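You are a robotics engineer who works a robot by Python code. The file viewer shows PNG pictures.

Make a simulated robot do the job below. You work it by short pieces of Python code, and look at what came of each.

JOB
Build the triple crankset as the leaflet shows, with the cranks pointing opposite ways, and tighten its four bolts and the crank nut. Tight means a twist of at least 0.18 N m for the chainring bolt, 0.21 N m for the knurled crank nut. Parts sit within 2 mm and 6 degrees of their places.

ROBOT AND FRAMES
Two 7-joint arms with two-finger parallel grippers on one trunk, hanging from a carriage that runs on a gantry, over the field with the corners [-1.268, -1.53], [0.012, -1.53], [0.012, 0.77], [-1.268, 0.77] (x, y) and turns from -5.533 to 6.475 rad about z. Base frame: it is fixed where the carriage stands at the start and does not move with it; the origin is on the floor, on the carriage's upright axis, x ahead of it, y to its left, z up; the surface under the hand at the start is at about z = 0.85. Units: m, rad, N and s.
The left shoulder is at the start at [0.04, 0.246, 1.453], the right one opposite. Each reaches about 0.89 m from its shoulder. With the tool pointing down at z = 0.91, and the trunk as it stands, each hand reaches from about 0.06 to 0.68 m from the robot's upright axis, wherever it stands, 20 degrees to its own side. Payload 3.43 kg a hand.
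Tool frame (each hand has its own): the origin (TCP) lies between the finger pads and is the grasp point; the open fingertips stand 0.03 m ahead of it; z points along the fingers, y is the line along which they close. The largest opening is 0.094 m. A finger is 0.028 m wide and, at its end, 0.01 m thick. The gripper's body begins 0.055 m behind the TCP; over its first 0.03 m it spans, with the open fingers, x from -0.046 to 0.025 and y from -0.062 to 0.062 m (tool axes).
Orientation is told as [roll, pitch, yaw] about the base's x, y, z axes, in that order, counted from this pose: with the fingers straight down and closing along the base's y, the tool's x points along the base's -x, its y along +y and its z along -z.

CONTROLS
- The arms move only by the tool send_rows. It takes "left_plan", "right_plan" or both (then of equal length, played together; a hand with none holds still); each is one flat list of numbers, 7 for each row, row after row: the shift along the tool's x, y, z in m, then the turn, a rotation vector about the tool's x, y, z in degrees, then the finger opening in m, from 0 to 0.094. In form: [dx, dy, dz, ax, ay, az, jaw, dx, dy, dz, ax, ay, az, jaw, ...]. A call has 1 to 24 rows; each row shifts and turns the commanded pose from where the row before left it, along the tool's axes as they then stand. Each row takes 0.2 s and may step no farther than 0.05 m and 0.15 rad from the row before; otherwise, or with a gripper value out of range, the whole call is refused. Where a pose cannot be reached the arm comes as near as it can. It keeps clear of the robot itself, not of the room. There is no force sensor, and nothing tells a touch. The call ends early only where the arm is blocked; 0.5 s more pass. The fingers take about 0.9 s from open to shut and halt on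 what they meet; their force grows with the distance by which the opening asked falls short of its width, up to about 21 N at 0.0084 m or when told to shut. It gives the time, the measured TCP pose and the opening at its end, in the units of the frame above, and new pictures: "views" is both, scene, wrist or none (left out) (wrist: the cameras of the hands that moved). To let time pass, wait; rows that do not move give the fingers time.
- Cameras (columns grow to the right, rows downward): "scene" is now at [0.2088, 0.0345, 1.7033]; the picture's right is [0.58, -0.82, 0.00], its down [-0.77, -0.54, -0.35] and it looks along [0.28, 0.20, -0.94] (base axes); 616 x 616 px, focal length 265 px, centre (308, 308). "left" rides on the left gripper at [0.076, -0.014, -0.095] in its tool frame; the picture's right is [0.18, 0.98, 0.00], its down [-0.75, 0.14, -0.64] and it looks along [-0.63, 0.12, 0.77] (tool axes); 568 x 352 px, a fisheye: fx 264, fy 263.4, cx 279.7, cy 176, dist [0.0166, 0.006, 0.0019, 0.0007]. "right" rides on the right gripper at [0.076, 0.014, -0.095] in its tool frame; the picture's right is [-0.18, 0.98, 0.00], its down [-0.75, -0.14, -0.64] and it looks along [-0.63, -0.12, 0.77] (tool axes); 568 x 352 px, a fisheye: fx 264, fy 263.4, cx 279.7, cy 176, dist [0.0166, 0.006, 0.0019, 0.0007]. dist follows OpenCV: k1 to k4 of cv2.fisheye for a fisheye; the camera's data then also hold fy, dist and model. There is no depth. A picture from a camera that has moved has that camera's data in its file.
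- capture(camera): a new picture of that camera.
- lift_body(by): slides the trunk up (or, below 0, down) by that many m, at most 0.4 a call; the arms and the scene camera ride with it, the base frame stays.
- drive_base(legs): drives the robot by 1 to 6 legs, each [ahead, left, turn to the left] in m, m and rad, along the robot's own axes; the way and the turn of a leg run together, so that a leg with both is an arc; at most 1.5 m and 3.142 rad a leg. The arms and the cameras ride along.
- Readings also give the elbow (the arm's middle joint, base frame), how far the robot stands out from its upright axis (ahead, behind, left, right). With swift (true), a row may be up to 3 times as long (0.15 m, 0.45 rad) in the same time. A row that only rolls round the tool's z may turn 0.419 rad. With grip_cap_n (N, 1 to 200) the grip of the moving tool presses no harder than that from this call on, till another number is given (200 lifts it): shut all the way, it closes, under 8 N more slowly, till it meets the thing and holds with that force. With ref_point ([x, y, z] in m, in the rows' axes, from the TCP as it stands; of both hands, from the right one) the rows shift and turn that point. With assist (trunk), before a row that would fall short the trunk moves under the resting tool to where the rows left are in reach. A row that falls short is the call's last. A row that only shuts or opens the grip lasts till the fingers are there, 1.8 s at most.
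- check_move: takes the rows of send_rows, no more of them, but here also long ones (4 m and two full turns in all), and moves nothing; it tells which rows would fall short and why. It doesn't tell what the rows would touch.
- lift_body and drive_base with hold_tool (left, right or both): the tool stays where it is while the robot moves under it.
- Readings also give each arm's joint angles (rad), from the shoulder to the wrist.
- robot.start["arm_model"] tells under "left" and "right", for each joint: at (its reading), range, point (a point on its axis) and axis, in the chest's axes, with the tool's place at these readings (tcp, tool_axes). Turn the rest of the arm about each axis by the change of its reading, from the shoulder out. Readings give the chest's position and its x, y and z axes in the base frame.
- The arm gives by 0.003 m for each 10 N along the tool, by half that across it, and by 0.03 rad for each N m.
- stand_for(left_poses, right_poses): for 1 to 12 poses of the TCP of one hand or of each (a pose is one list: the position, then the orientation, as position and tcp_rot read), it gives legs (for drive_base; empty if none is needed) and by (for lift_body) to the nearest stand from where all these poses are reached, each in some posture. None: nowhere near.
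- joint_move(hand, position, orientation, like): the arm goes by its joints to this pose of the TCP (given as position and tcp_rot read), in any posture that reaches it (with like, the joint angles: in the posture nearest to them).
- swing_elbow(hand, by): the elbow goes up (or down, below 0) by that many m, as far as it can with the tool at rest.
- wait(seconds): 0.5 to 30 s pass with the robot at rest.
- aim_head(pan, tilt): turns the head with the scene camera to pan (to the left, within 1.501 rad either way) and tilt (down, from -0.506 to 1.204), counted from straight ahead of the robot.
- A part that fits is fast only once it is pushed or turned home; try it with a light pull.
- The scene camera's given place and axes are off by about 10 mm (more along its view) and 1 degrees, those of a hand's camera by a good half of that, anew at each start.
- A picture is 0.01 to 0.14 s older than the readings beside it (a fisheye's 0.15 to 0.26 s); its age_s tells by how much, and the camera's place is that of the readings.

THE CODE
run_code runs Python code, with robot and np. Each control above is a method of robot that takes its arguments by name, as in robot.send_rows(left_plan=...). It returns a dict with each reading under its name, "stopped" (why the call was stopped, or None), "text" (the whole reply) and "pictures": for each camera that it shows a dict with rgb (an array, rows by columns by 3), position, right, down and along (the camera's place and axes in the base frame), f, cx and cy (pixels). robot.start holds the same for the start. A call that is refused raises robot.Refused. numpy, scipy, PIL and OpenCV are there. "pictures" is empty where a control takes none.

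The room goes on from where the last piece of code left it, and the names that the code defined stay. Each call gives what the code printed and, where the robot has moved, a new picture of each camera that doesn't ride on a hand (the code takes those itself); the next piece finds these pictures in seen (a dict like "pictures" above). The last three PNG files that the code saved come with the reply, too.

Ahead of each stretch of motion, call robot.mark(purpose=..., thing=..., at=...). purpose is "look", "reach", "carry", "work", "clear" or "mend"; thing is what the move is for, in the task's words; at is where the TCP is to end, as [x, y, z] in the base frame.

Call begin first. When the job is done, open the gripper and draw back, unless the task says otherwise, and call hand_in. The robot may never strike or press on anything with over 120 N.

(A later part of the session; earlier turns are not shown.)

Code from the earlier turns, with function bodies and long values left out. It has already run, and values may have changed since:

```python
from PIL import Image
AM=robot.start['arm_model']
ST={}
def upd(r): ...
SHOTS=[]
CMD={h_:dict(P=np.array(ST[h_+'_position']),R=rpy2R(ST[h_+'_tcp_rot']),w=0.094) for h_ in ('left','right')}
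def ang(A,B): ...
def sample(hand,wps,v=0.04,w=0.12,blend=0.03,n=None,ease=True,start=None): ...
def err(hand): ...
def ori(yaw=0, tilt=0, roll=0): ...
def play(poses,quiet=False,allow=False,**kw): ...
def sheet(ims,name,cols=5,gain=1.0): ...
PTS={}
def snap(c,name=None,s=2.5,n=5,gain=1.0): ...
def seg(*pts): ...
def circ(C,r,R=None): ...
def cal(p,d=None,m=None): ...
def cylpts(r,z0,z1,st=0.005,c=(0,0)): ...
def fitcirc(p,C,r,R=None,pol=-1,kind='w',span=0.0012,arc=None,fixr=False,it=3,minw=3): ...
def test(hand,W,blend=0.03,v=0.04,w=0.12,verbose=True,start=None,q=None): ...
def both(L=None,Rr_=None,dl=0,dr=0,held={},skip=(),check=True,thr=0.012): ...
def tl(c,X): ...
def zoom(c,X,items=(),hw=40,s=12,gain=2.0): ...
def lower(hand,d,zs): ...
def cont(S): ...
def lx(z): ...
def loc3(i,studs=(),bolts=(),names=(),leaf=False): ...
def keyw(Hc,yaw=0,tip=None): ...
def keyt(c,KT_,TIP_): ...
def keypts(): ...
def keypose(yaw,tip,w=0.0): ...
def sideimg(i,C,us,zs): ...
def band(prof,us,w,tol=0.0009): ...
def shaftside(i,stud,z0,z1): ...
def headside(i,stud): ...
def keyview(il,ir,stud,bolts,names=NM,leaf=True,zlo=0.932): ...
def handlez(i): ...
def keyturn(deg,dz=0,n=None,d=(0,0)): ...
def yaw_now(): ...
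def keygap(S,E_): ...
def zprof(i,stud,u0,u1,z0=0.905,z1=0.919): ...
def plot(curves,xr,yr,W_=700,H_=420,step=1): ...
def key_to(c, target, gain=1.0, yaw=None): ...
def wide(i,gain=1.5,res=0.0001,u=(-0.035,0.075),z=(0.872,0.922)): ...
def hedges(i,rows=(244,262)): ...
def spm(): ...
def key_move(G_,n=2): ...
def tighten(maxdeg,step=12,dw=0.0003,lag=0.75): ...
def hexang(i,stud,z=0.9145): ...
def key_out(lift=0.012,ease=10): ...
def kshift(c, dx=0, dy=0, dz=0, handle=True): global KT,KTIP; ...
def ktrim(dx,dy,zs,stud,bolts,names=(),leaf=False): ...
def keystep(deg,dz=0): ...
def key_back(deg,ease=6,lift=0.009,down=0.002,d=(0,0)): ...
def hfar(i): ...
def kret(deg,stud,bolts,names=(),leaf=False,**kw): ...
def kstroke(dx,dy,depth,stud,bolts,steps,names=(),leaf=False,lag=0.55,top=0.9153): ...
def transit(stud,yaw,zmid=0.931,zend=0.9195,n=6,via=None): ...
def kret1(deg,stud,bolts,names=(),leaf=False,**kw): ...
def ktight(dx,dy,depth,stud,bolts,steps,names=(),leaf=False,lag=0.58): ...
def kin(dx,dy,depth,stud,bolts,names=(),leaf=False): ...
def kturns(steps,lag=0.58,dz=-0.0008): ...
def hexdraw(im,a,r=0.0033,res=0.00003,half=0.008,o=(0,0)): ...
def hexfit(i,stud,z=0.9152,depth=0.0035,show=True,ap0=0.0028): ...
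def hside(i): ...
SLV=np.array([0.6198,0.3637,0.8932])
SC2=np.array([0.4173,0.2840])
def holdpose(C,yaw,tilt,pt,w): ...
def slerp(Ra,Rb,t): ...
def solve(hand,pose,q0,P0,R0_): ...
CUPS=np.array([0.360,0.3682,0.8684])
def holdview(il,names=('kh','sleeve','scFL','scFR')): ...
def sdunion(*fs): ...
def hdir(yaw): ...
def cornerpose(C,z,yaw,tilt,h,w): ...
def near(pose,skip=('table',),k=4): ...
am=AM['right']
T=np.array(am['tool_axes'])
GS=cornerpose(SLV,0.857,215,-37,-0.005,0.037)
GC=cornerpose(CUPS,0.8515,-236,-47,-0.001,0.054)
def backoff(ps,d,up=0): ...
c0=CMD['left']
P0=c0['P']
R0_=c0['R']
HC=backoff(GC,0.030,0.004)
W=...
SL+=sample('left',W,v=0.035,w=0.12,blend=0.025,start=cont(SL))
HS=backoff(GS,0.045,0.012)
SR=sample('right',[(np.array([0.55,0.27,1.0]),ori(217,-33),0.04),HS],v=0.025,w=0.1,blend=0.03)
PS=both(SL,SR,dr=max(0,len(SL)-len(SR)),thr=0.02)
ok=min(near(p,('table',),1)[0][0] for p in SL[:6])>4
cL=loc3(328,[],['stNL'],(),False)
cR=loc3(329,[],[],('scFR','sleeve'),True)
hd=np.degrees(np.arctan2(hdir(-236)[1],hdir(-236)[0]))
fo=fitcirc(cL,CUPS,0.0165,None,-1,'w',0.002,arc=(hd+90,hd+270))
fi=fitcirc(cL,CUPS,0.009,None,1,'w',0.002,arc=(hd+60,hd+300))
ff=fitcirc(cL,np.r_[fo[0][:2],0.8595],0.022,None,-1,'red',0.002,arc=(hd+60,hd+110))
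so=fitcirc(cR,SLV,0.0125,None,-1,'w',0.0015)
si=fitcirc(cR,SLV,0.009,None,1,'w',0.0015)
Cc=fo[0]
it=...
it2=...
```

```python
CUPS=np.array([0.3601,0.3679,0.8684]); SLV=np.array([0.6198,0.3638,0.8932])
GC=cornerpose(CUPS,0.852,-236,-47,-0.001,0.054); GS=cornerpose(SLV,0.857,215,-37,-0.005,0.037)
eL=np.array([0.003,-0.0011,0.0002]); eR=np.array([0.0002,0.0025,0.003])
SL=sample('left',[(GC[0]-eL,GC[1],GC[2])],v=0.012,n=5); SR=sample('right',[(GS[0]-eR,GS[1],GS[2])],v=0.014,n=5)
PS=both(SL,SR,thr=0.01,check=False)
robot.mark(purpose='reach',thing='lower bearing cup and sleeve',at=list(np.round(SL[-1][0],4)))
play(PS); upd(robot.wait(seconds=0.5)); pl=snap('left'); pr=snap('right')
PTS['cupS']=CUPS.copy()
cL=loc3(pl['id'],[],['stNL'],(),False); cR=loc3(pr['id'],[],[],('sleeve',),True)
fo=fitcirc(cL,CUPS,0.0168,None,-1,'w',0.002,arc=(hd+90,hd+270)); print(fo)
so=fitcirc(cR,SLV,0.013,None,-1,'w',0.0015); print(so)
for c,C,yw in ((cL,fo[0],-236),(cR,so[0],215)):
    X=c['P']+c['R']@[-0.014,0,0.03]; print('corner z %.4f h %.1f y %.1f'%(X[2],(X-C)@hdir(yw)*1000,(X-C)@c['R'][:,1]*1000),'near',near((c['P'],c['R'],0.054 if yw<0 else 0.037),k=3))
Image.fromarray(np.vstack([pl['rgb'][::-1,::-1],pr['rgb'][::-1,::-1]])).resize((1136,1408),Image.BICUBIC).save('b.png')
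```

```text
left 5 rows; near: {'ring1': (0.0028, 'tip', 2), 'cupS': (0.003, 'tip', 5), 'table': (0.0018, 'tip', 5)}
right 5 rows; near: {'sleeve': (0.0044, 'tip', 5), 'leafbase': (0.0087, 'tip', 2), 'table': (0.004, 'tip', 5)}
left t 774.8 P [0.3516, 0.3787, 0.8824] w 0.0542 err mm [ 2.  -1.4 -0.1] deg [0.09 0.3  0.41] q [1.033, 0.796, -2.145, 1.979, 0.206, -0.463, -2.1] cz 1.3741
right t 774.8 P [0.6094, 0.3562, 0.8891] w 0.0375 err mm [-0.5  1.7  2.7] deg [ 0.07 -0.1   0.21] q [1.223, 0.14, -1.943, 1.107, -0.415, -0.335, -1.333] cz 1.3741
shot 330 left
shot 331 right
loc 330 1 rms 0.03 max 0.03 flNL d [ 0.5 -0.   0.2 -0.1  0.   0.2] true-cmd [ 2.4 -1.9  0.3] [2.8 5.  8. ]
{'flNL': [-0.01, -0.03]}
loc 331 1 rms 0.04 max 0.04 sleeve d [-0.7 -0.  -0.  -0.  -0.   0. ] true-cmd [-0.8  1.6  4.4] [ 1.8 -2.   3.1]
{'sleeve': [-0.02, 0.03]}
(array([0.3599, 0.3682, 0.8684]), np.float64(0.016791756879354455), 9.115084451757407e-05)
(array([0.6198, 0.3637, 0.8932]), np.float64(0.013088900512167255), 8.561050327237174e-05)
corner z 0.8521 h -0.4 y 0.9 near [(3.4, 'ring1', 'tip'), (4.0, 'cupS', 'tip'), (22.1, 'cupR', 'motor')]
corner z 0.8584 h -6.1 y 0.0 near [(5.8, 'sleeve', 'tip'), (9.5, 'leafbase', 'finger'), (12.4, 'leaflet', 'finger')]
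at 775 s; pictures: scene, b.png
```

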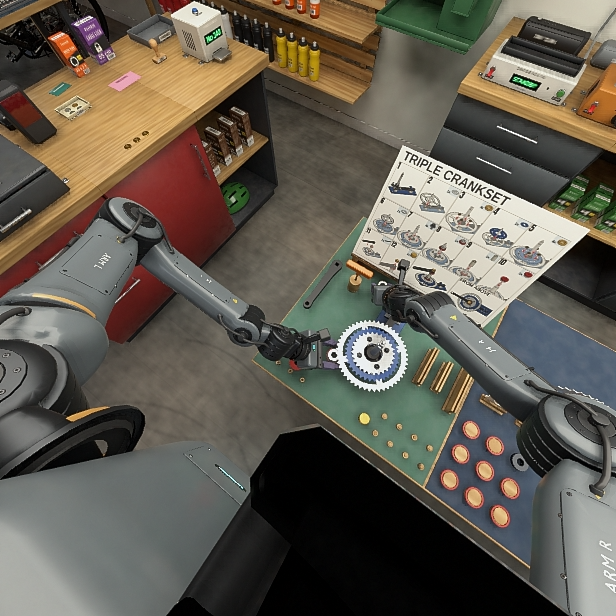

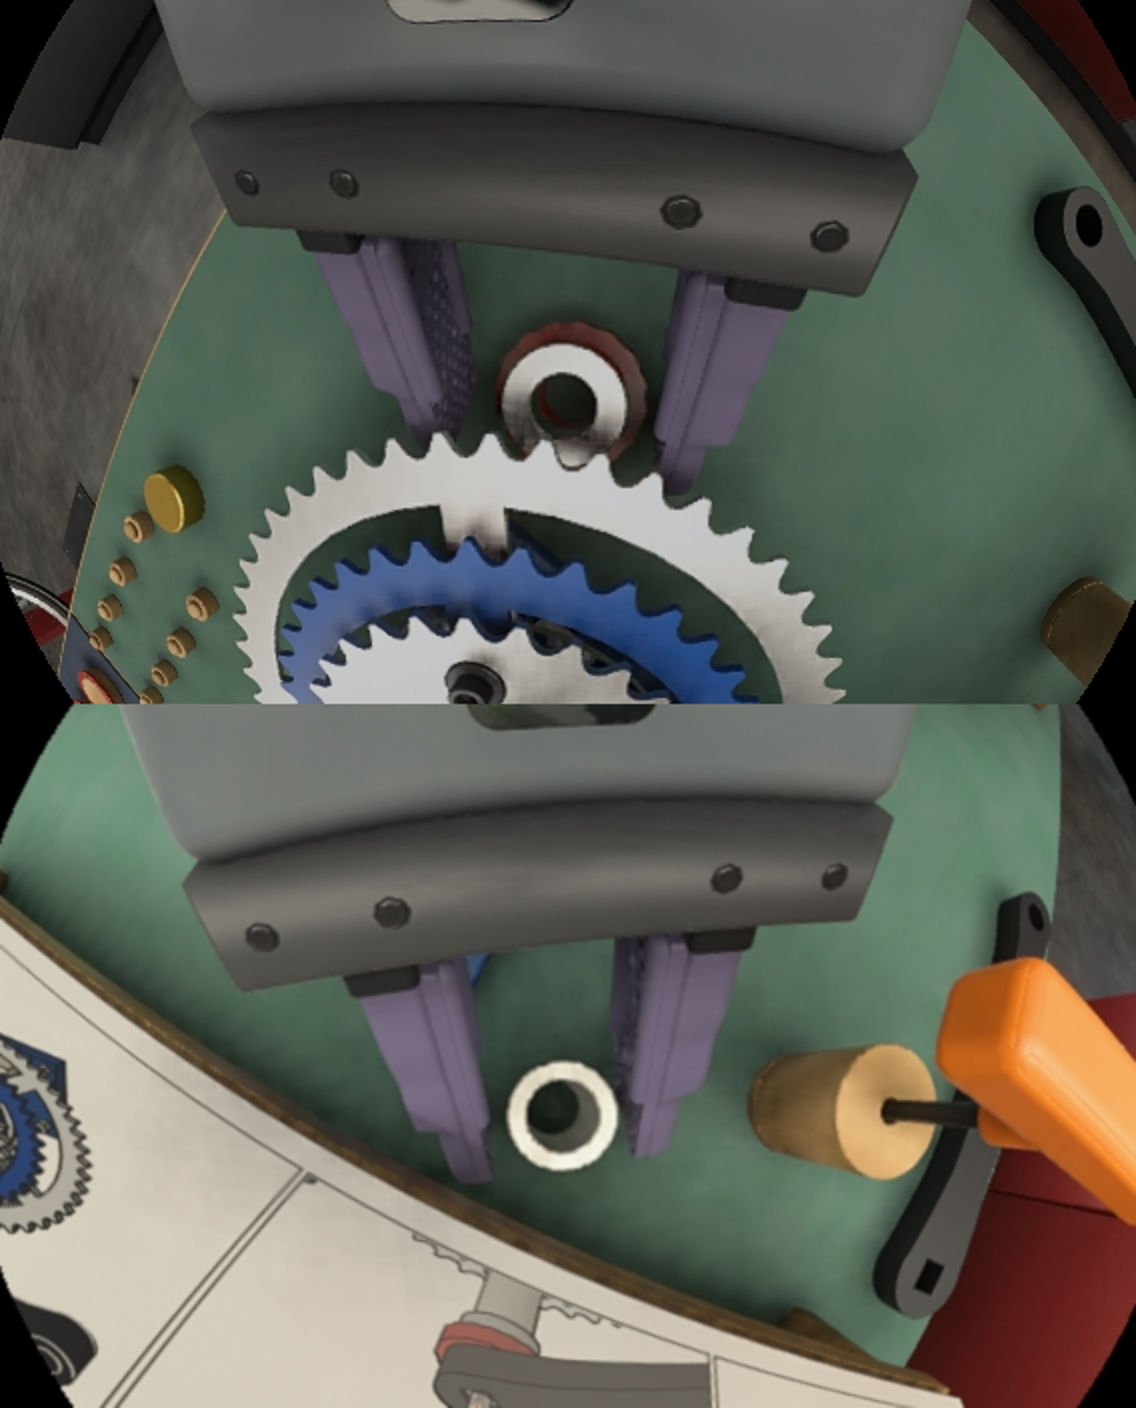

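```python
cl,cr=CMD['left'],CMD['right']; Pl_=cl['P']-cl['R'][:,1]*0.0006+[0,0,-0.0009]
play({'left':[(Pl_,cl['R'],0.049),(Pl_,cl['R'],0.0)],'right':[(cr['P'],cr['R'],0.032),(cr['P'],cr['R'],0.0)]})
upd(robot.wait(seconds=0.5)); pl=snap('left'); pr=snap('right')
cL=loc3(pl['id'],[],['stNL'],(),False); cR=cal(pr['id'])
fo=fitcirc(cL,CUPS,0.0168,None,-1,'w',0.002,arc=(hd+90,hd+270)); fi=fitcirc(cL,CUPS,0.009,None,1,'w',0.002,arc=(hd+60,hd+300)); print(fo,fi)
so=fitcirc(cR,SLV,0.013,None,-1,'w',0.0015); si=fitcirc(cR,SLV,0.0087,None,1,'w',0.0015); print(so,si)
for c,C,yw in ((cL,fo[0],-236),(cR,so[0],215)):
    X=c['P']+c['R']@[-0.014,0,0.03]; print('corner z %.4f h %.1f y %.1f'%(X[2],(X-C)@hdir(yw)*1000,(X-C)@c['R'][:,1]*1000),'top in tool',np.round(tl(c,C)*1000,2))
Cc=fo[0]
it=[(circ(Cc,fo[1]),(0,255,0)),(circ(fi[0],fi[1]),(0,255,0)),(circ(np.r_[Cc[:2],0.8595],0.022),(0,255,255)),(circ(np.r_[Cc[:2],0.85],0.0091),(255,255,0))]
it2=[(circ(so[0],so[1]),(0,255,0)),(circ(si[0],si[1]),(0,255,0)),(circ(np.r_[so[0][:2],0.85],si[1]),(255,255,0))]
sheet([zoom(cL,Cc,it,130,5,1.3),zoom(cL,Cc,[],130,5,1.3),zoom(cR,SLV,it2,100,6.5,1.0),zoom(cR,SLV,[],100,6.5,1.0)],'a.png',2)
```

```text
left t 776.5 P [0.3521, 0.379, 0.8818] w 0.0426 err mm [ 2.  -1.4  0.2] deg [0.21 0.33 0.45] q [1.031, 0.796, -2.145, 1.976, 0.204, -0.459, -2.098] cz 1.3742
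right t 776.5 P [0.6107, 0.3577, 0.8921] w 0.0248 err mm [0.8 3.2 5.7] deg [ 0.2  -0.37  0.12] q [1.227, 0.141, -1.943, 1.114, -0.412, -0.339, -1.333] cz 1.3742
shot 332 left
shot 333 right
loc 332 1 rms 0.04 max 0.04 flNL d [ 0.7 -0.   0.3 -0.1  0.   0.3] true-cmd [ 3.1 -1.7  0.6] [2.9 6.1 8.2]
{'flNL': [-0.02, -0.04]}
(array([0.36  , 0.3679, 0.8684]), np.float64(0.016831149407767584), 8.581446384034951e-05) (array([0.36  , 0.3677, 0.8684]), np.float64(0.00935923561297775), 8.942965517195994e-05)
(array([0.6228, 0.3649, 0.8932]), np.float64(0.012942831075064207), 0.00011801092691141889) (array([0.6228, 0.3649, 0.8932]), np.float64(0.008759500073435721), 7.074372574668939e-05)
corner z 0.8514 h -0.6 y -0.5 top in tool [-1.25  0.53 18.72]
corner z 0.8602 h -6.7 y -0.3 top in tool [11.33  0.27  7.83]
at 777 s; pictures: scene, a.png
```

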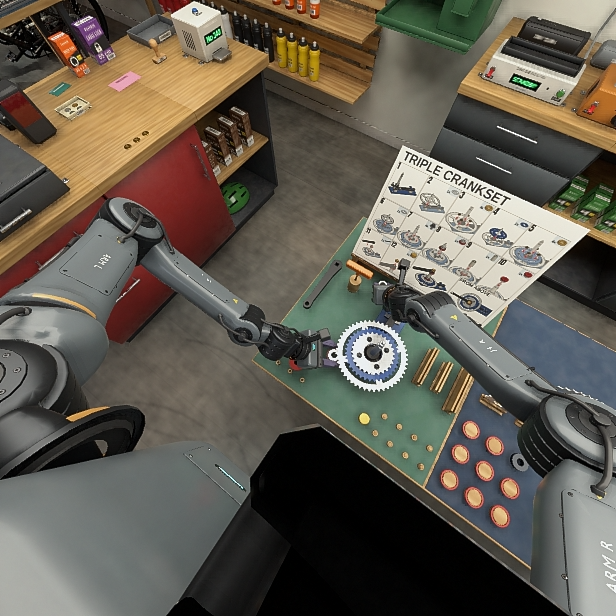

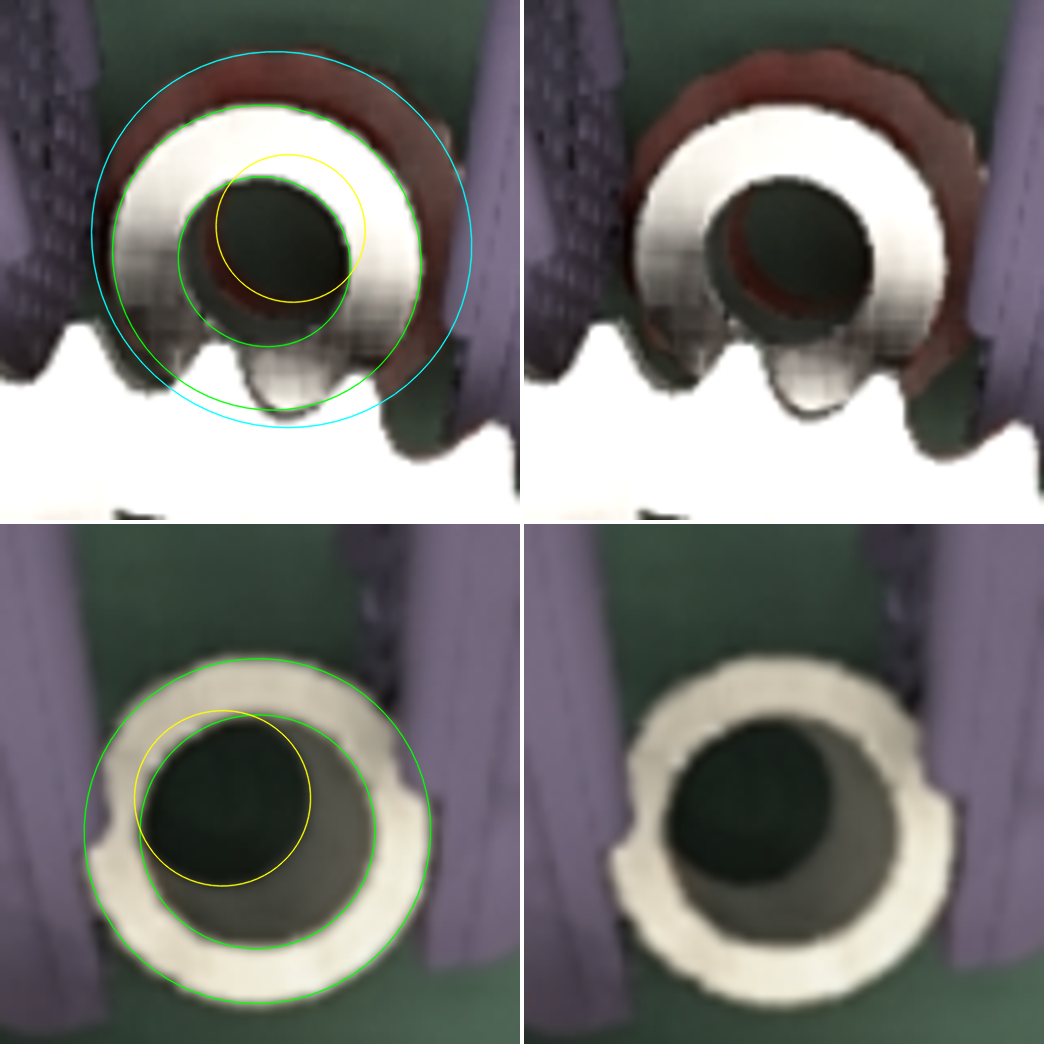

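```python
class Part: pass
def mkpart(c,top,H,r,ri):
    p=Part(); p.top=tl(c,top); p.ax=c['R'].T@np.array([0,0,1.]); p.H=H; p.r=r; p.ri=ri; return p
def basis(ax):
    e1=np.cross([0,1.,0],ax); e1/=np.linalg.norm(e1); return np.c_[e1,np.cross(ax,e1),ax]
def ppts(p): return p.top+cylpts(p.r,-p.H,0,0.004)@basis(p.ax).T
def ppose(p,bottom,yaw,w=0.0):
    # the part upright, its bottom centre at `bottom`
    B=basis(p.ax); h=hdir(yaw); e1=B[:,0]*np.sign(B[0,0]); Bt=np.c_[e1,np.cross(p.ax,e1),p.ax]; R=np.c_[h,np.cross([0,0,1.],h),[0,0,1.]]@Bt.T
    return (np.array(bottom,float)-R@(p.top-p.ax*p.H),R,w)
pC=mkpart(cL,fo[0],0.0184,0.022,0.009); pS=mkpart(cR,so[0],0.0432,0.013,0.009)
print(pC.ax,pS.ax,np.round(ppose(pC,np.r_[CUPS[:2],0.85],-236)[0]-cL['P'],4),ang(ppose(pC,np.r_[CUPS[:2],0.85],-236)[1],cL['R']))
eL=np.array([0.003,-0.0015,0.0]); out=-hdir(-236)
cl=CMD['left']
WL=[(cl['P']+out*0.010+[0,0,0.003],cl['R'],0.0),(cl['P']+out*0.030+[0,0,0.008],cl['R'],0.0),(cl['P']+out*0.032+[0,0,0.07],cl['R'],0.0),ppose(pC,np.r_[0.385,0.345,1.035]-eL,-258),ppose(pC,np.r_[SC2,1.036]-eL,-268),ppose(pC,np.r_[SC2,1.028]-eL,-268)]
SL=sample('left',WL[:2],v=0.009,blend=0.004,ease=False); SL+=sample('left',WL[2:],v=0.028,w=0.1,blend=0.015,start=cont(SL))
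cr=CMD['right']; bk=-hdir(215)
WR=[(cr['P']+bk*0.004+[0,0,0.012],cr['R'],0.0),(cr['P']+bk*0.04+[0,0,0.075],cr['R'],0.0),ppose(pS,(0.55,0.20,1.02),240)]
SR=sample('right',WR,v=0.028,w=0.1,blend=0.02)
PS=both(SL,SR,held={'left':ppts(pC),'right':ppts(pS)},skip=('cupS','sleeve','table'),thr=0.02)
test('left',WL); test('right',WR);
```

```text
[ 0.7274  0.0034 -0.6862] [ 0.6069  0.0003 -0.7947] [0.0002 0.0001 0.    ] 0.008176719798135078
left 15 rows; near: {'ring1': (0.0049, 'tip', 1), 'thread': (0.0099, 'tip', 15)}
right 15 rows; near: {'leafbase': (0.0153, 'held', 1), 'key': (0.0163, 'rail', 1), 'leaflet': (0.0187, 'held', 2)}
every row is in reach
q 9 end [ 1.55  0.67 -1.97  2.   -0.41  0.04 -1.87] minmarg 0.25 at 4 maxstep 0.17 J7 [-2.16 -1.83]
o 9 end [ 1.25  0.71 -1.59  1.98 -0.68 -0.01 -1.99] minmarg 0.26 at 3 maxstep 0.26 J7 [-2.25 -1.95]
o.1 9 end [ 1.27  0.71 -1.62  1.98 -0.66 -0.01 -1.98] minmarg 0.25 at 3 maxstep 0.21 J7 [-2.19 -1.93]
q 8 end [ 1.62  0.81 -1.95  1.82 -0.58 -0.01 -1.65] minmarg 0.54 at 2 maxstep 0.17 J7 [-1.65 -1.25]
o 8 end [ 1.43  0.84 -1.69  1.81 -0.73 -0.06 -1.73] minmarg 0.59 at 2 maxstep 0.19 J7 [-1.73 -1.45]
o.1 8 end [ 1.44  0.84 -1.69  1.81 -0.72 -0.06 -1.73] minmarg 0.58 at 2 maxstep 0.16 J7 [-1.73 -1.36]
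at 777 s; pictures: scene
```

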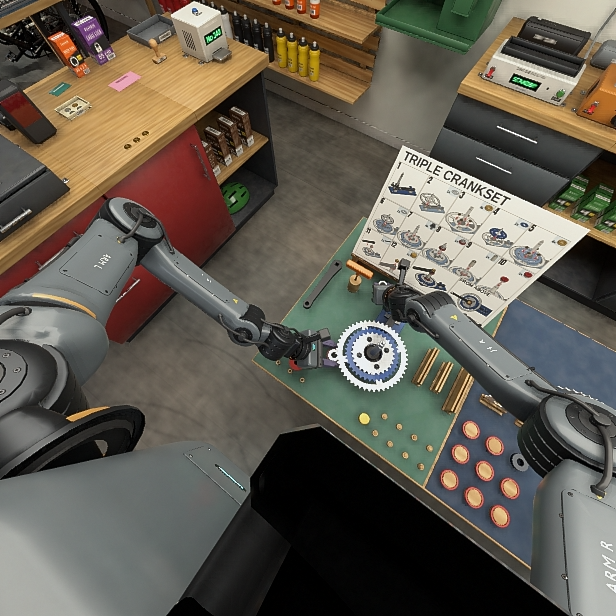

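```python
robot.mark(purpose='carry',thing='lower bearing cup',at=list(np.round(SL[-1][0],4)))
play({k:v[:4] for k,v in PS.items()}); pl=snap('left')
c=cal(pl['id']); Rk=c['R']@basis(pC.ax); f=fitcirc(c,c['P']+c['R']@pC.top,0.0168,Rk,-1,'w',0.002); print(np.round(tl(c,f[0])*1000,2),f[1:])
if np.linalg.norm(tl(c,f[0])-pC.top)<0.0012 and abs(ST['left_width']-0.0426)<0.001:
    play({k:v[4:] for k,v in PS.items()}); upd(robot.wait(seconds=0.5)); pl=snap('left'); pr=snap('right')
    Image.fromarray(np.vstack([pl['rgb'][::-1,::-1],pr['rgb'][::-1,::-1]])).resize((1136,1408),Image.BICUBIC).save('b.png')
else: Image.fromarray(pl['rgb'][::-1,::-1]).resize((1136,704),Image.BICUBIC).save('b.png')
```

```text
left t 778.3 P [0.3352, 0.4018, 0.8908] w 0.0426 err mm [ 1.9 -3.5  1.2] deg [0.18 0.27 0.61] q [1.033, 0.883, -2.171, 2.046, 0.234, -0.445, -2.157] cz 1.3741
right t 778.3 P [0.5769, 0.3257, 0.9736] w 0.0248 err mm [1.6 3.2 6.6] deg [ 0.16 -0.3  -0.02] q [1.368, 0.356, -1.88, 1.513, -0.559, -0.443, -1.248] cz 1.3741
shot 334 left
[-1.15  0.55 18.82] (np.float64(0.01691406826274771), 9.07533920113451e-05)
left t 781.0 P [0.4208, 0.295, 1.0598] w 0.0426 err mm [ 6.4 -3.3 -0.4] deg [0.24 0.33 0.28] q [1.52, 0.642, -1.962, 1.957, -0.412, 0.049, -1.876] cz 1.3801
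right t 781.0 P [0.5437, 0.1896, 1.0655] w 0.0248 err mm [0.8 1.4 3. ] deg [ 0.25 -0.34  0.23] q [1.593, 0.815, -1.937, 1.812, -0.569, -0.014, -1.667] cz 1.3801
shot 335 left
shot 336 right
at 782 s; pictures: scene, b.png
```

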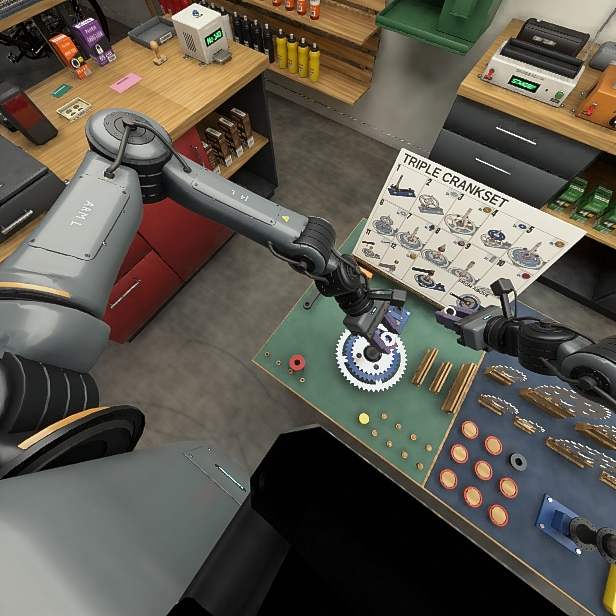

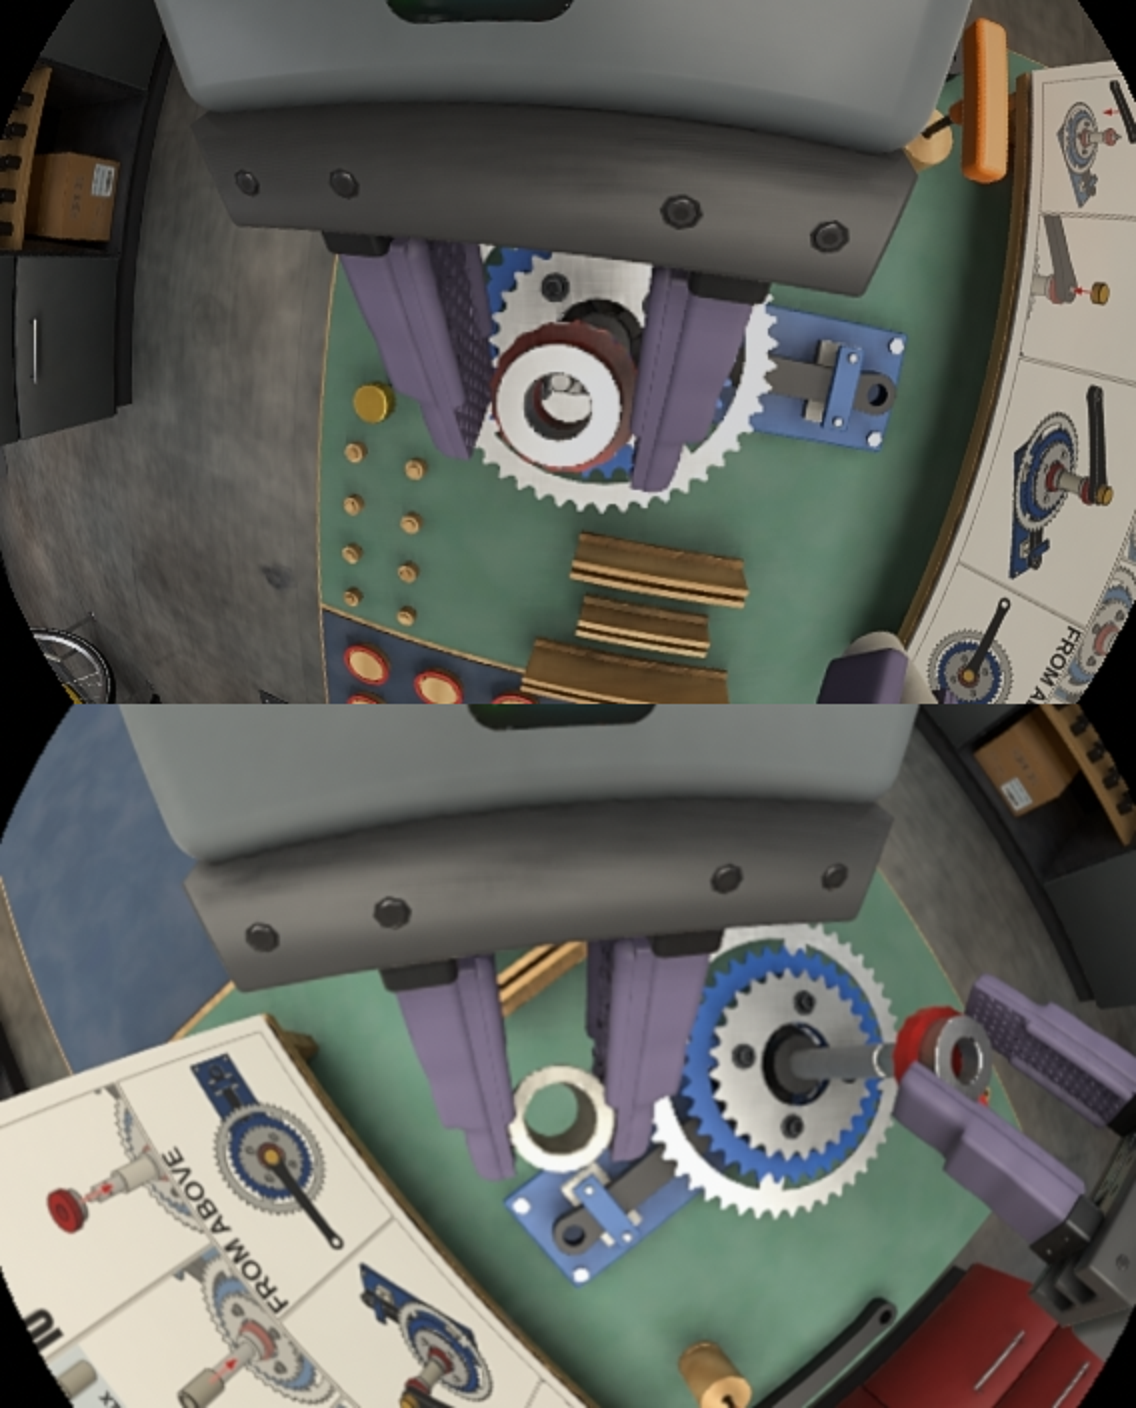

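```python
def partfit(c,p,ro,ri,kind='w',po=-1):
    Rk=c['R']@basis(p.ax); T=c['P']+c['R']@p.top
    fi=fitcirc(c,T,ri,Rk,1,kind,0.0015); return fi
def sqpts(z,hw=0.00585): return seg(*[np.r_[SC2+np.array(s)*hw,z] for s in ((1,1),(1,-1),(-1,-1),(-1,1),(1,1))])
def partview(i,p,bolts,names,leaf=True,other=None,kind='w',ri=None,hw=70,s=9,gain=1.1):
    c=loc3(i,[],bolts,names,leaf); Rk=c['R']@basis(p.ax); T=c['P']+c['R']@p.top; B=T-Rk[:,2]*p.H
    fi=fitcirc(c,T,ri or p.ri,Rk,1,kind,0.0012)
    if fi: print('bore in tool - model',np.round((tl(c,fi[0])-p.top)*1000,2),'r %.2f rms %.2f'%(fi[1]*1000,fi[2]*1000))
    d=np.r_[SC2-B[:2],B[2]]; print('spindle - part bottom',np.round(d[:2]*1000,2),'bottom z %.4f'%B[2],'lean',np.round(np.degrees(Rk[:2,2]),2),'w',SHOTS[i]['w'])
    it=[(circ(T,p.ri,Rk),(0,255,0)),(circ(B,p.ri,Rk),(255,255,0)),(circ(np.r_[SC2,1.0193],0.004),(255,0,0)),(sqpts(1.006),(255,0,255)),(circ(np.r_[SC2,0.9925],0.0085),(0,255,255))]
    ims=[zoom(c,T,it,hw,s,gain),zoom(c,T,[],hw,s,gain)]
    if other is not None:
        c2=loc3(other,[],['stFL','stFR','stNR'],('scFL','scFR'),True); it2=it+[(circ(T,p.r,Rk),(0,255,0)),(circ(B,p.r,Rk),(255,255,0))]
        ims+=[zoom(c2,B,it2,hw*1.5,s/1.5,gain),zoom(c2,B,[],hw*1.5,s/1.5,gain)]
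    sheet(ims,'a.png',2); return c,d
c,d=partview(335,pC,['stNL'],('scFL','scFR'),True,other=336)
```

```text
loc 335 17 rms 0.10 max 0.20 L49 d [ 0.6  0.1 -0.6 -1.3  0.3  1.4] true-cmd [ 7.2 -3.2 -0.6] [1.8 5.1 7.6]
{'scFL': [0.01, 0.16], 'scFR': [0.07, 0.03], 'flNL': [-0.03, -0.13]}
bore in tool - model [ 0.11 -0.01  0.11] r 9.38 rms 0.11
spindle - part bottom [-4.11  1.61] bottom z 1.0274 lean [ 0.29 -0.1 ] w 0.0426
loc 336 15 rms 0.19 max 0.45 scFL d [-0.2 -0.2 -0.8 -0.8  1.2  1.1] true-cmd [0.7 1.1 2.7] [ 3.8 -4.8  5.1]
{'scFL': [0.41, 0.18], 'scFR': [0.18, 0.1], 'flNR': [0.07, 0.32], 'flFL': [-0.13, -0.16], 'flFR': [-0.01, 0.2]}
at 782 s; pictures: a.png
```

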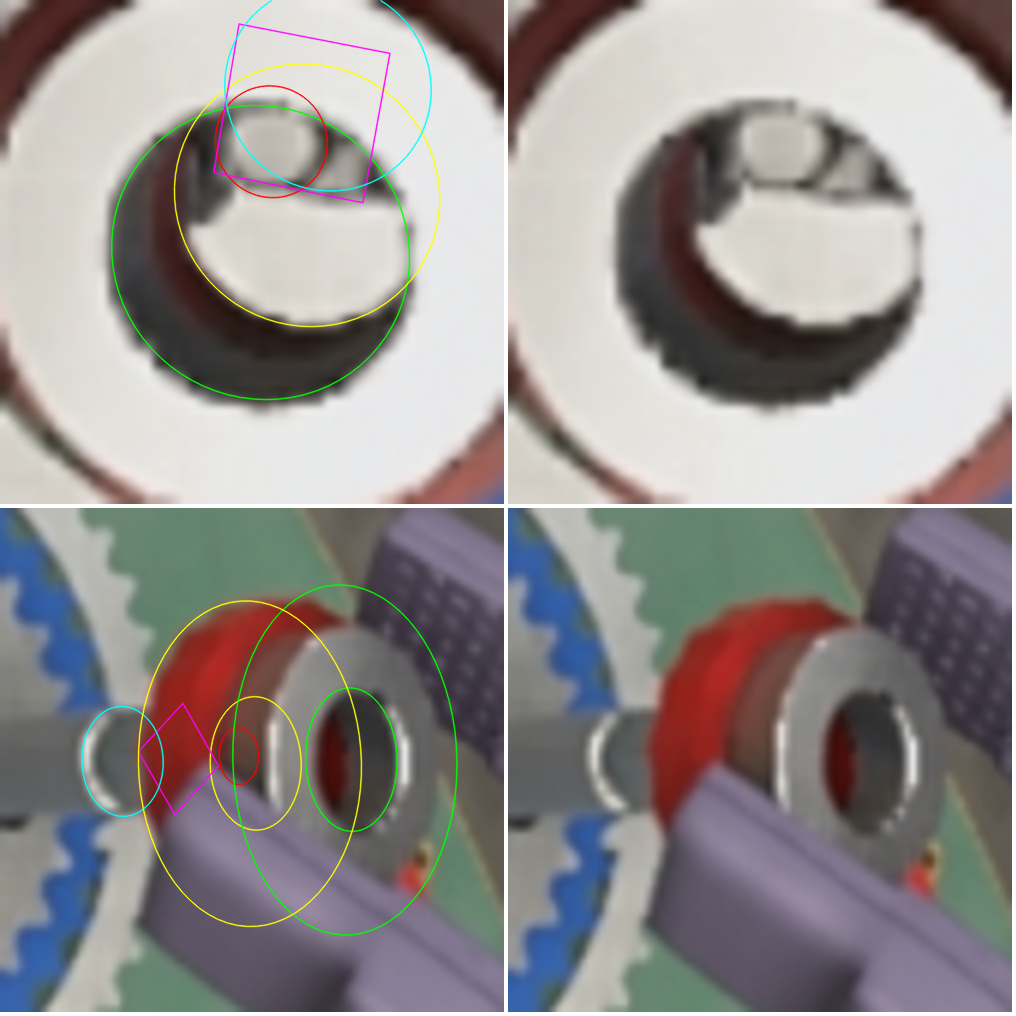

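```python
def plook(hand,p,bolts,names,leaf=True,both_=False,**kw):
    upd(robot.wait(seconds=0.5)); a=snap(hand); b=snap('right' if hand=='left' else 'left') if both_ else None
    return partview(a['id'],p,bolts,names,leaf,b and b['id'],**kw)
play({'left':lower('left',(-0.0025,0.001),[-0.003,-0.011,-0.018])})
c,d=plook('left',pC,['stNL'],('scFL','scFR'))
```

```text
left t 782.6 P [0.4167, 0.2981, 1.0425] w 0.0426 err mm [ 4.8 -1.2  0.3] deg [0.07 0.24 0.42] q [1.482, 0.642, -1.976, 1.943, -0.387, 0.035, -1.911] cz 1.3801
shot 337 left
loc 337 12 rms 0.12 max 0.23 flNL d [ 0.7 -0.  -1.2 -0.9  0.9  1.8] true-cmd [ 5.2 -2.1 -0.5] [1.2 5.1 7.1]
{'scFL': [0.02, -0.06], 'scFR': [0.18, 0.1], 'flNL': [-0.14, -0.18]}
bore in tool - model [0.13 0.03 0.13] r 9.36 rms 0.11
spindle - part bottom [ 0.42 -0.41] bottom z 1.0095 lean [ 0.29 -0.07] w 0.0426
at 783 s; pictures: scene, a.png
```

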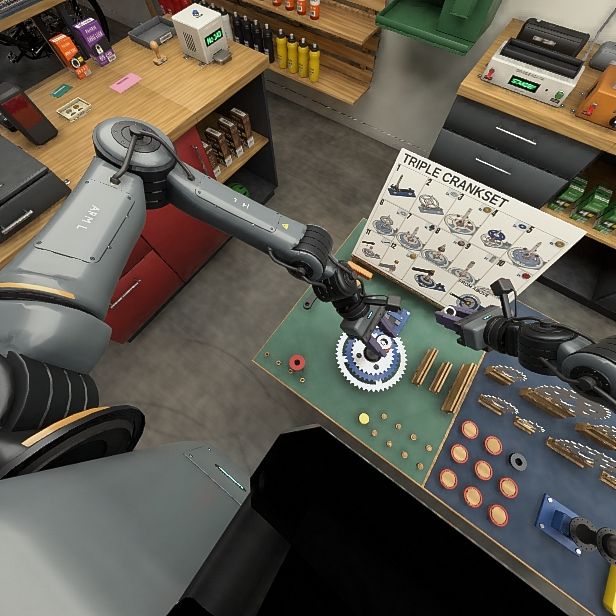

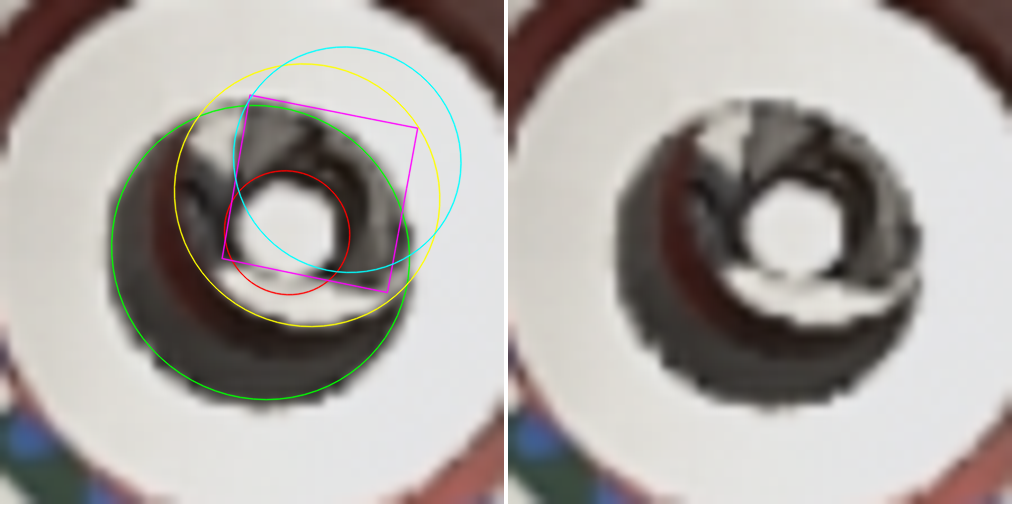

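```python
play({'left':lower('left',(0.0003,-0.0001),[-0.002,-0.0065])})
if err('left')[0][2]<2.0: play({'left':lower('left',(0,0),[-0.004,-0.008])})
c,d=plook('left',pC,['stNL'],('scFL','scFR'))
```

```text
left t 783.7 P [0.417, 0.297, 1.0349] w 0.0426 err mm [ 4.8 -2.2 -0.8] deg [0.13 0.28 0.15] q [1.471, 0.637, -1.981, 1.932, -0.382, 0.033, -1.922] cz 1.3801
left t 784.5 P [0.4162, 0.2963, 1.0278] w 0.0426 err mm [ 4.  -2.9  0.1] deg [0.13 0.28 0.15] q [1.457, 0.634, -1.986, 1.922, -0.372, 0.031, -1.936] cz 1.3801
shot 338 left
loc 338 8 rms 0.12 max 0.19 scFR d [ 0.1  0.7 -0.  -0.7  0.4  2.7] true-cmd [ 4.6 -1.7  0.3] [1.8 5.5 7.3]
{'scFL': [0.08, 0.03], 'scFR': [0.17, -0.08], 'flNL': [0.04, -0.06]}
bore in tool - model [ 0.15 -0.01  0.16] r 9.32 rms 0.10
spindle - part bottom [ 0.66 -0.79] bottom z 0.9957 lean [ 0.32 -0.1 ] w 0.0426
at 785 s; pictures: scene, a.png
```

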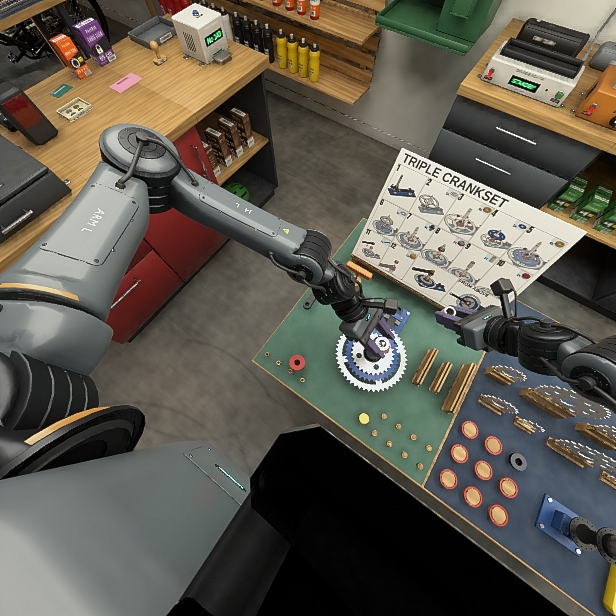

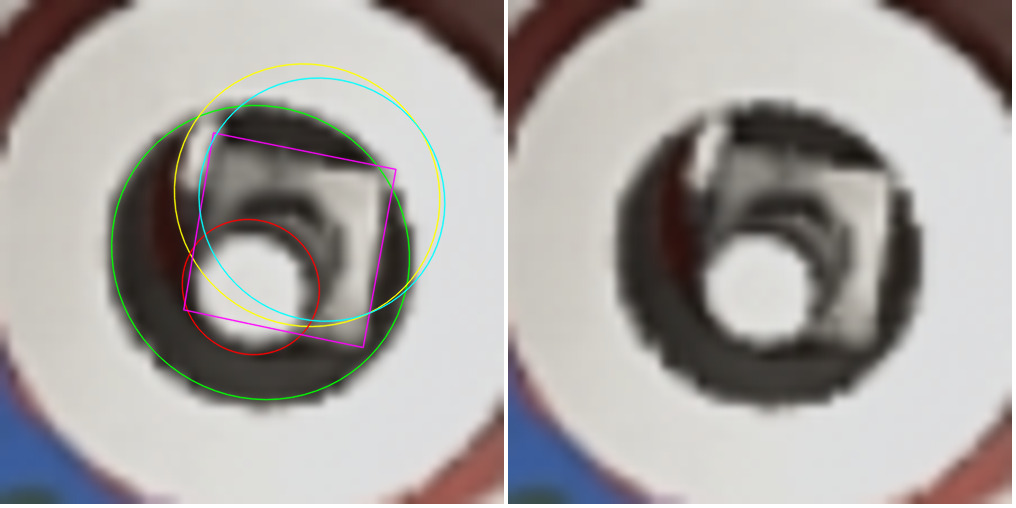

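```python
play({'left':lower('left',(0.00055,-0.00055),[-0.0015,-0.0075])})
if err('left')[0][2]<2.0:
    play({'left':lower('left',(0,0),[-0.006,-0.016,-0.028,-0.034])})
c,d=plook('left',pC,['stNL'],('scFL','scFR'),both_=True)
```

```text
left t 785.8 P [0.4159, 0.2964, 1.0227] w 0.0426 err mm [ 3.1 -2.2  2.5] deg [0.08 0.16 0.39] q [1.443, 0.627, -1.99, 1.908, -0.363, 0.028, -1.948] cz 1.3801
shot 339 left
shot 340 right
loc 339 6 rms 0.13 max 0.18 L42 d [ 1.   0.3 -0.6 -0.2 -0.1  1.3] true-cmd [ 4.1 -2.2  0.9] [0.8 4.2 7.6]
{'scFL': [-0.0, 0.02], 'scFR': [0.14, 0.06], 'flNL': [-0.13, -0.11]}
bore in tool - model [0.2  0.   0.22] r 9.31 rms 0.10
spindle - part bottom [0.55 0.28] bottom z 0.9889 lean [ 0.24 -0.05] w 0.0426
loc 340 15 rms 0.19 max 0.44 scFL d [-0.2 -0.3 -0.9 -0.8  1.1  1.4] true-cmd [0.8 1.1 2.7] [ 3.8 -5.   5.4]
{'scFL': [0.39, 0.2], 'scFR': [0.32, 0.1], 'flNR': [0.13, 0.29], 'flFL': [-0.14, -0.05], 'flFR': [-0.04, 0.15]}
at 786 s; pictures: scene, a.png
```

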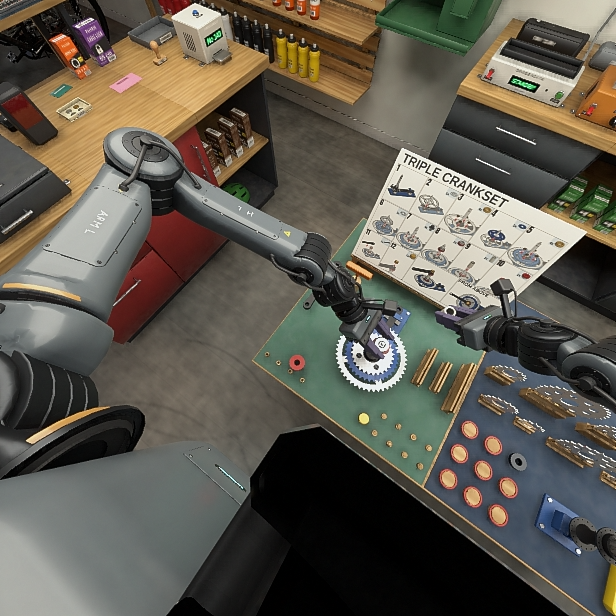

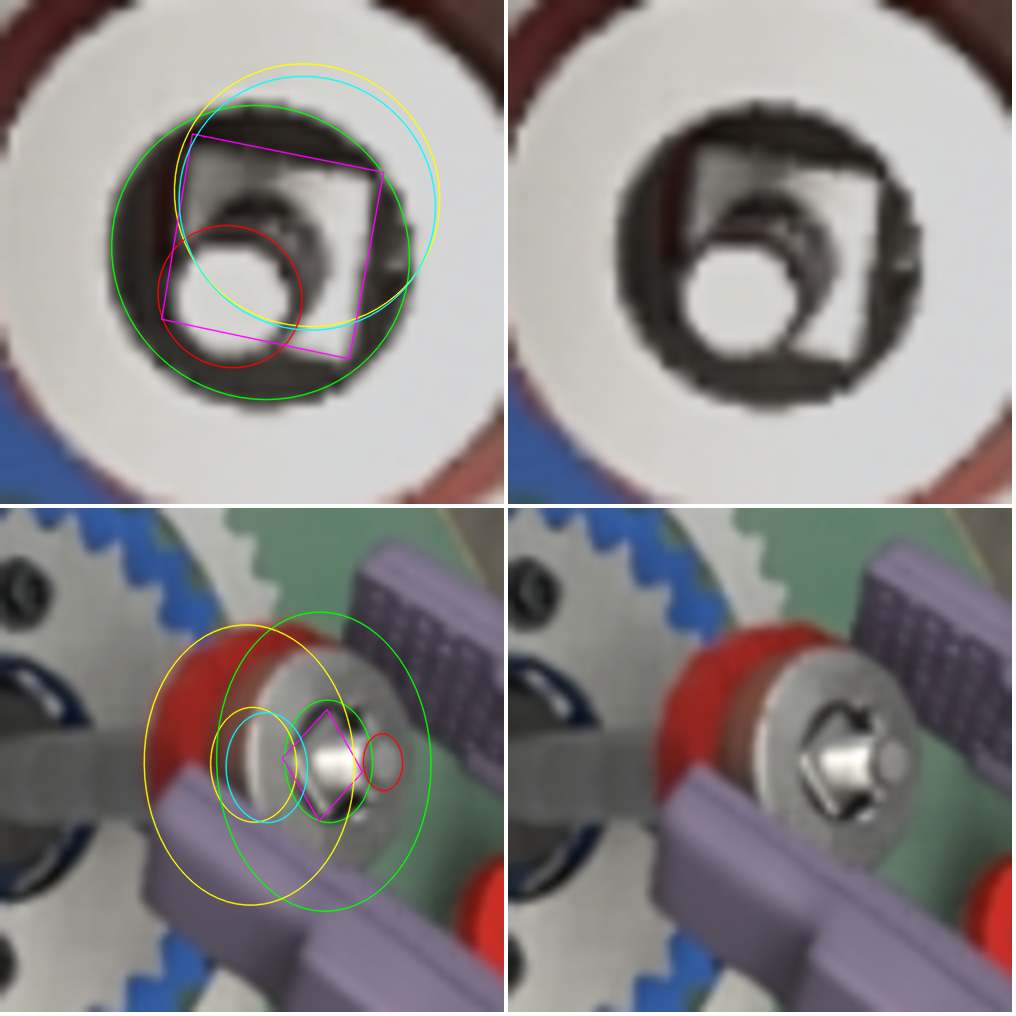

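```python
play({'left':lower('left',(0.0005,0.0),[-0.005,-0.014,-0.026,-0.036,-0.040])})
c,d=plook('left',pC,['stNL'],('scFL','scFR'),False)
```

```text
left t 787.5 P [0.4161, 0.2967, 0.9793] w 0.0426 err mm [ 2.8 -1.9 -0.9] deg [0.07 0.24 0.42] q [1.363, 0.595, -2.014, 1.824, -0.311, 0.033, -2.018] cz 1.3801
shot 341 left
loc 341 3 rms 0.11 max 0.16 scFR d [ 0.5  0.5 -0.1  0.4 -0.1  0.9] true-cmd [ 3.5 -2.  -0.6] [0.1 2.6 7.5]
{'scFL': [0.05, 0.09], 'scFR': [-0.12, 0.11], 'flNL': [-0.03, -0.03]}
bore in tool - model [0.23 0.09 0.24] r 9.48 rms 0.12
spindle - part bottom [0.66 0.16] bottom z 0.9474 lean [ 0.15 -0.  ] w 0.0426
at 788 s; pictures: scene, a.png
```

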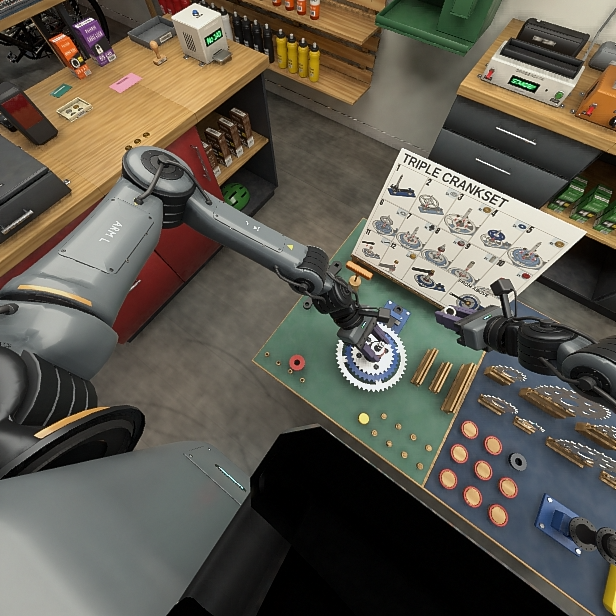

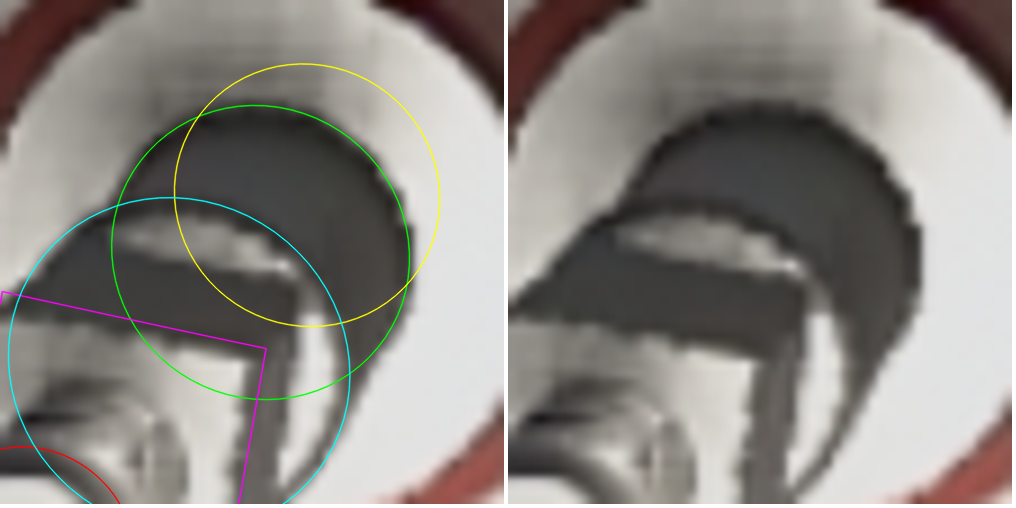

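```python
S=lower('left',(0.0007,0.0),[-0.007,-0.018,-0.029,-0.036,-0.0388])
print(near((S[-1][0]+[0.0035,-0.002,0],S[-1][1],0.052),('table','cupS','sleeve'),5))
play({'left':S})
c,d=plook('left',pC,['stNL','stFL'],('scFL','scFR'),False,both_=True)
```

```text
[(2.5, 'ring3', 'tip'), (7.7, 'hub', 'tip'), (10.4, 'bFL', 'tip'), (10.5, 'ring2', 'tip'), (11.6, 'bNL', 'tip')]
left t 789.4 P [0.4165, 0.2965, 0.9423] w 0.0426 err mm [ 2.5 -2.1  0.9] deg [-0.03  0.08  0.41] q [1.3, 0.567, -2.032, 1.752, -0.267, 0.045, -2.068] cz 1.3741
shot 342 left
shot 343 right
loc 342 4 rms 1.85 max 3.65 flFL d [ 0.4  0.4 -0.9  0.6  1.5  0.8] true-cmd [ 3.1 -2.1  0.2] [-0.1  3.4  7.2]
{'scFL': [0.23, 0.35], 'scFR': [0.21, 0.24], 'flNL': [0.03, 0.08], 'flFL': [-2.18, -2.93]}
bore in tool - model [0.27 0.1  0.29] r 9.50 rms 0.10
spindle - part bottom [0.39 0.21] bottom z 0.9094 lean [0.2  0.01] w 0.0426
loc 343 15 rms 0.24 max 0.49 scFR d [-0.2 -0.2 -0.9 -1.   1.   1. ] true-cmd [0.9 0.9 2.7] [ 3.6 -5.1  5. ]
{'scFL': [0.24, 0.23], 'scFR': [0.47, 0.13], 'flNR': [0.07, 0.45], 'flFL': [-0.02, -0.36], 'flFR': [-0.04, 0.29]}
at 790 s; pictures: scene, a.png
```

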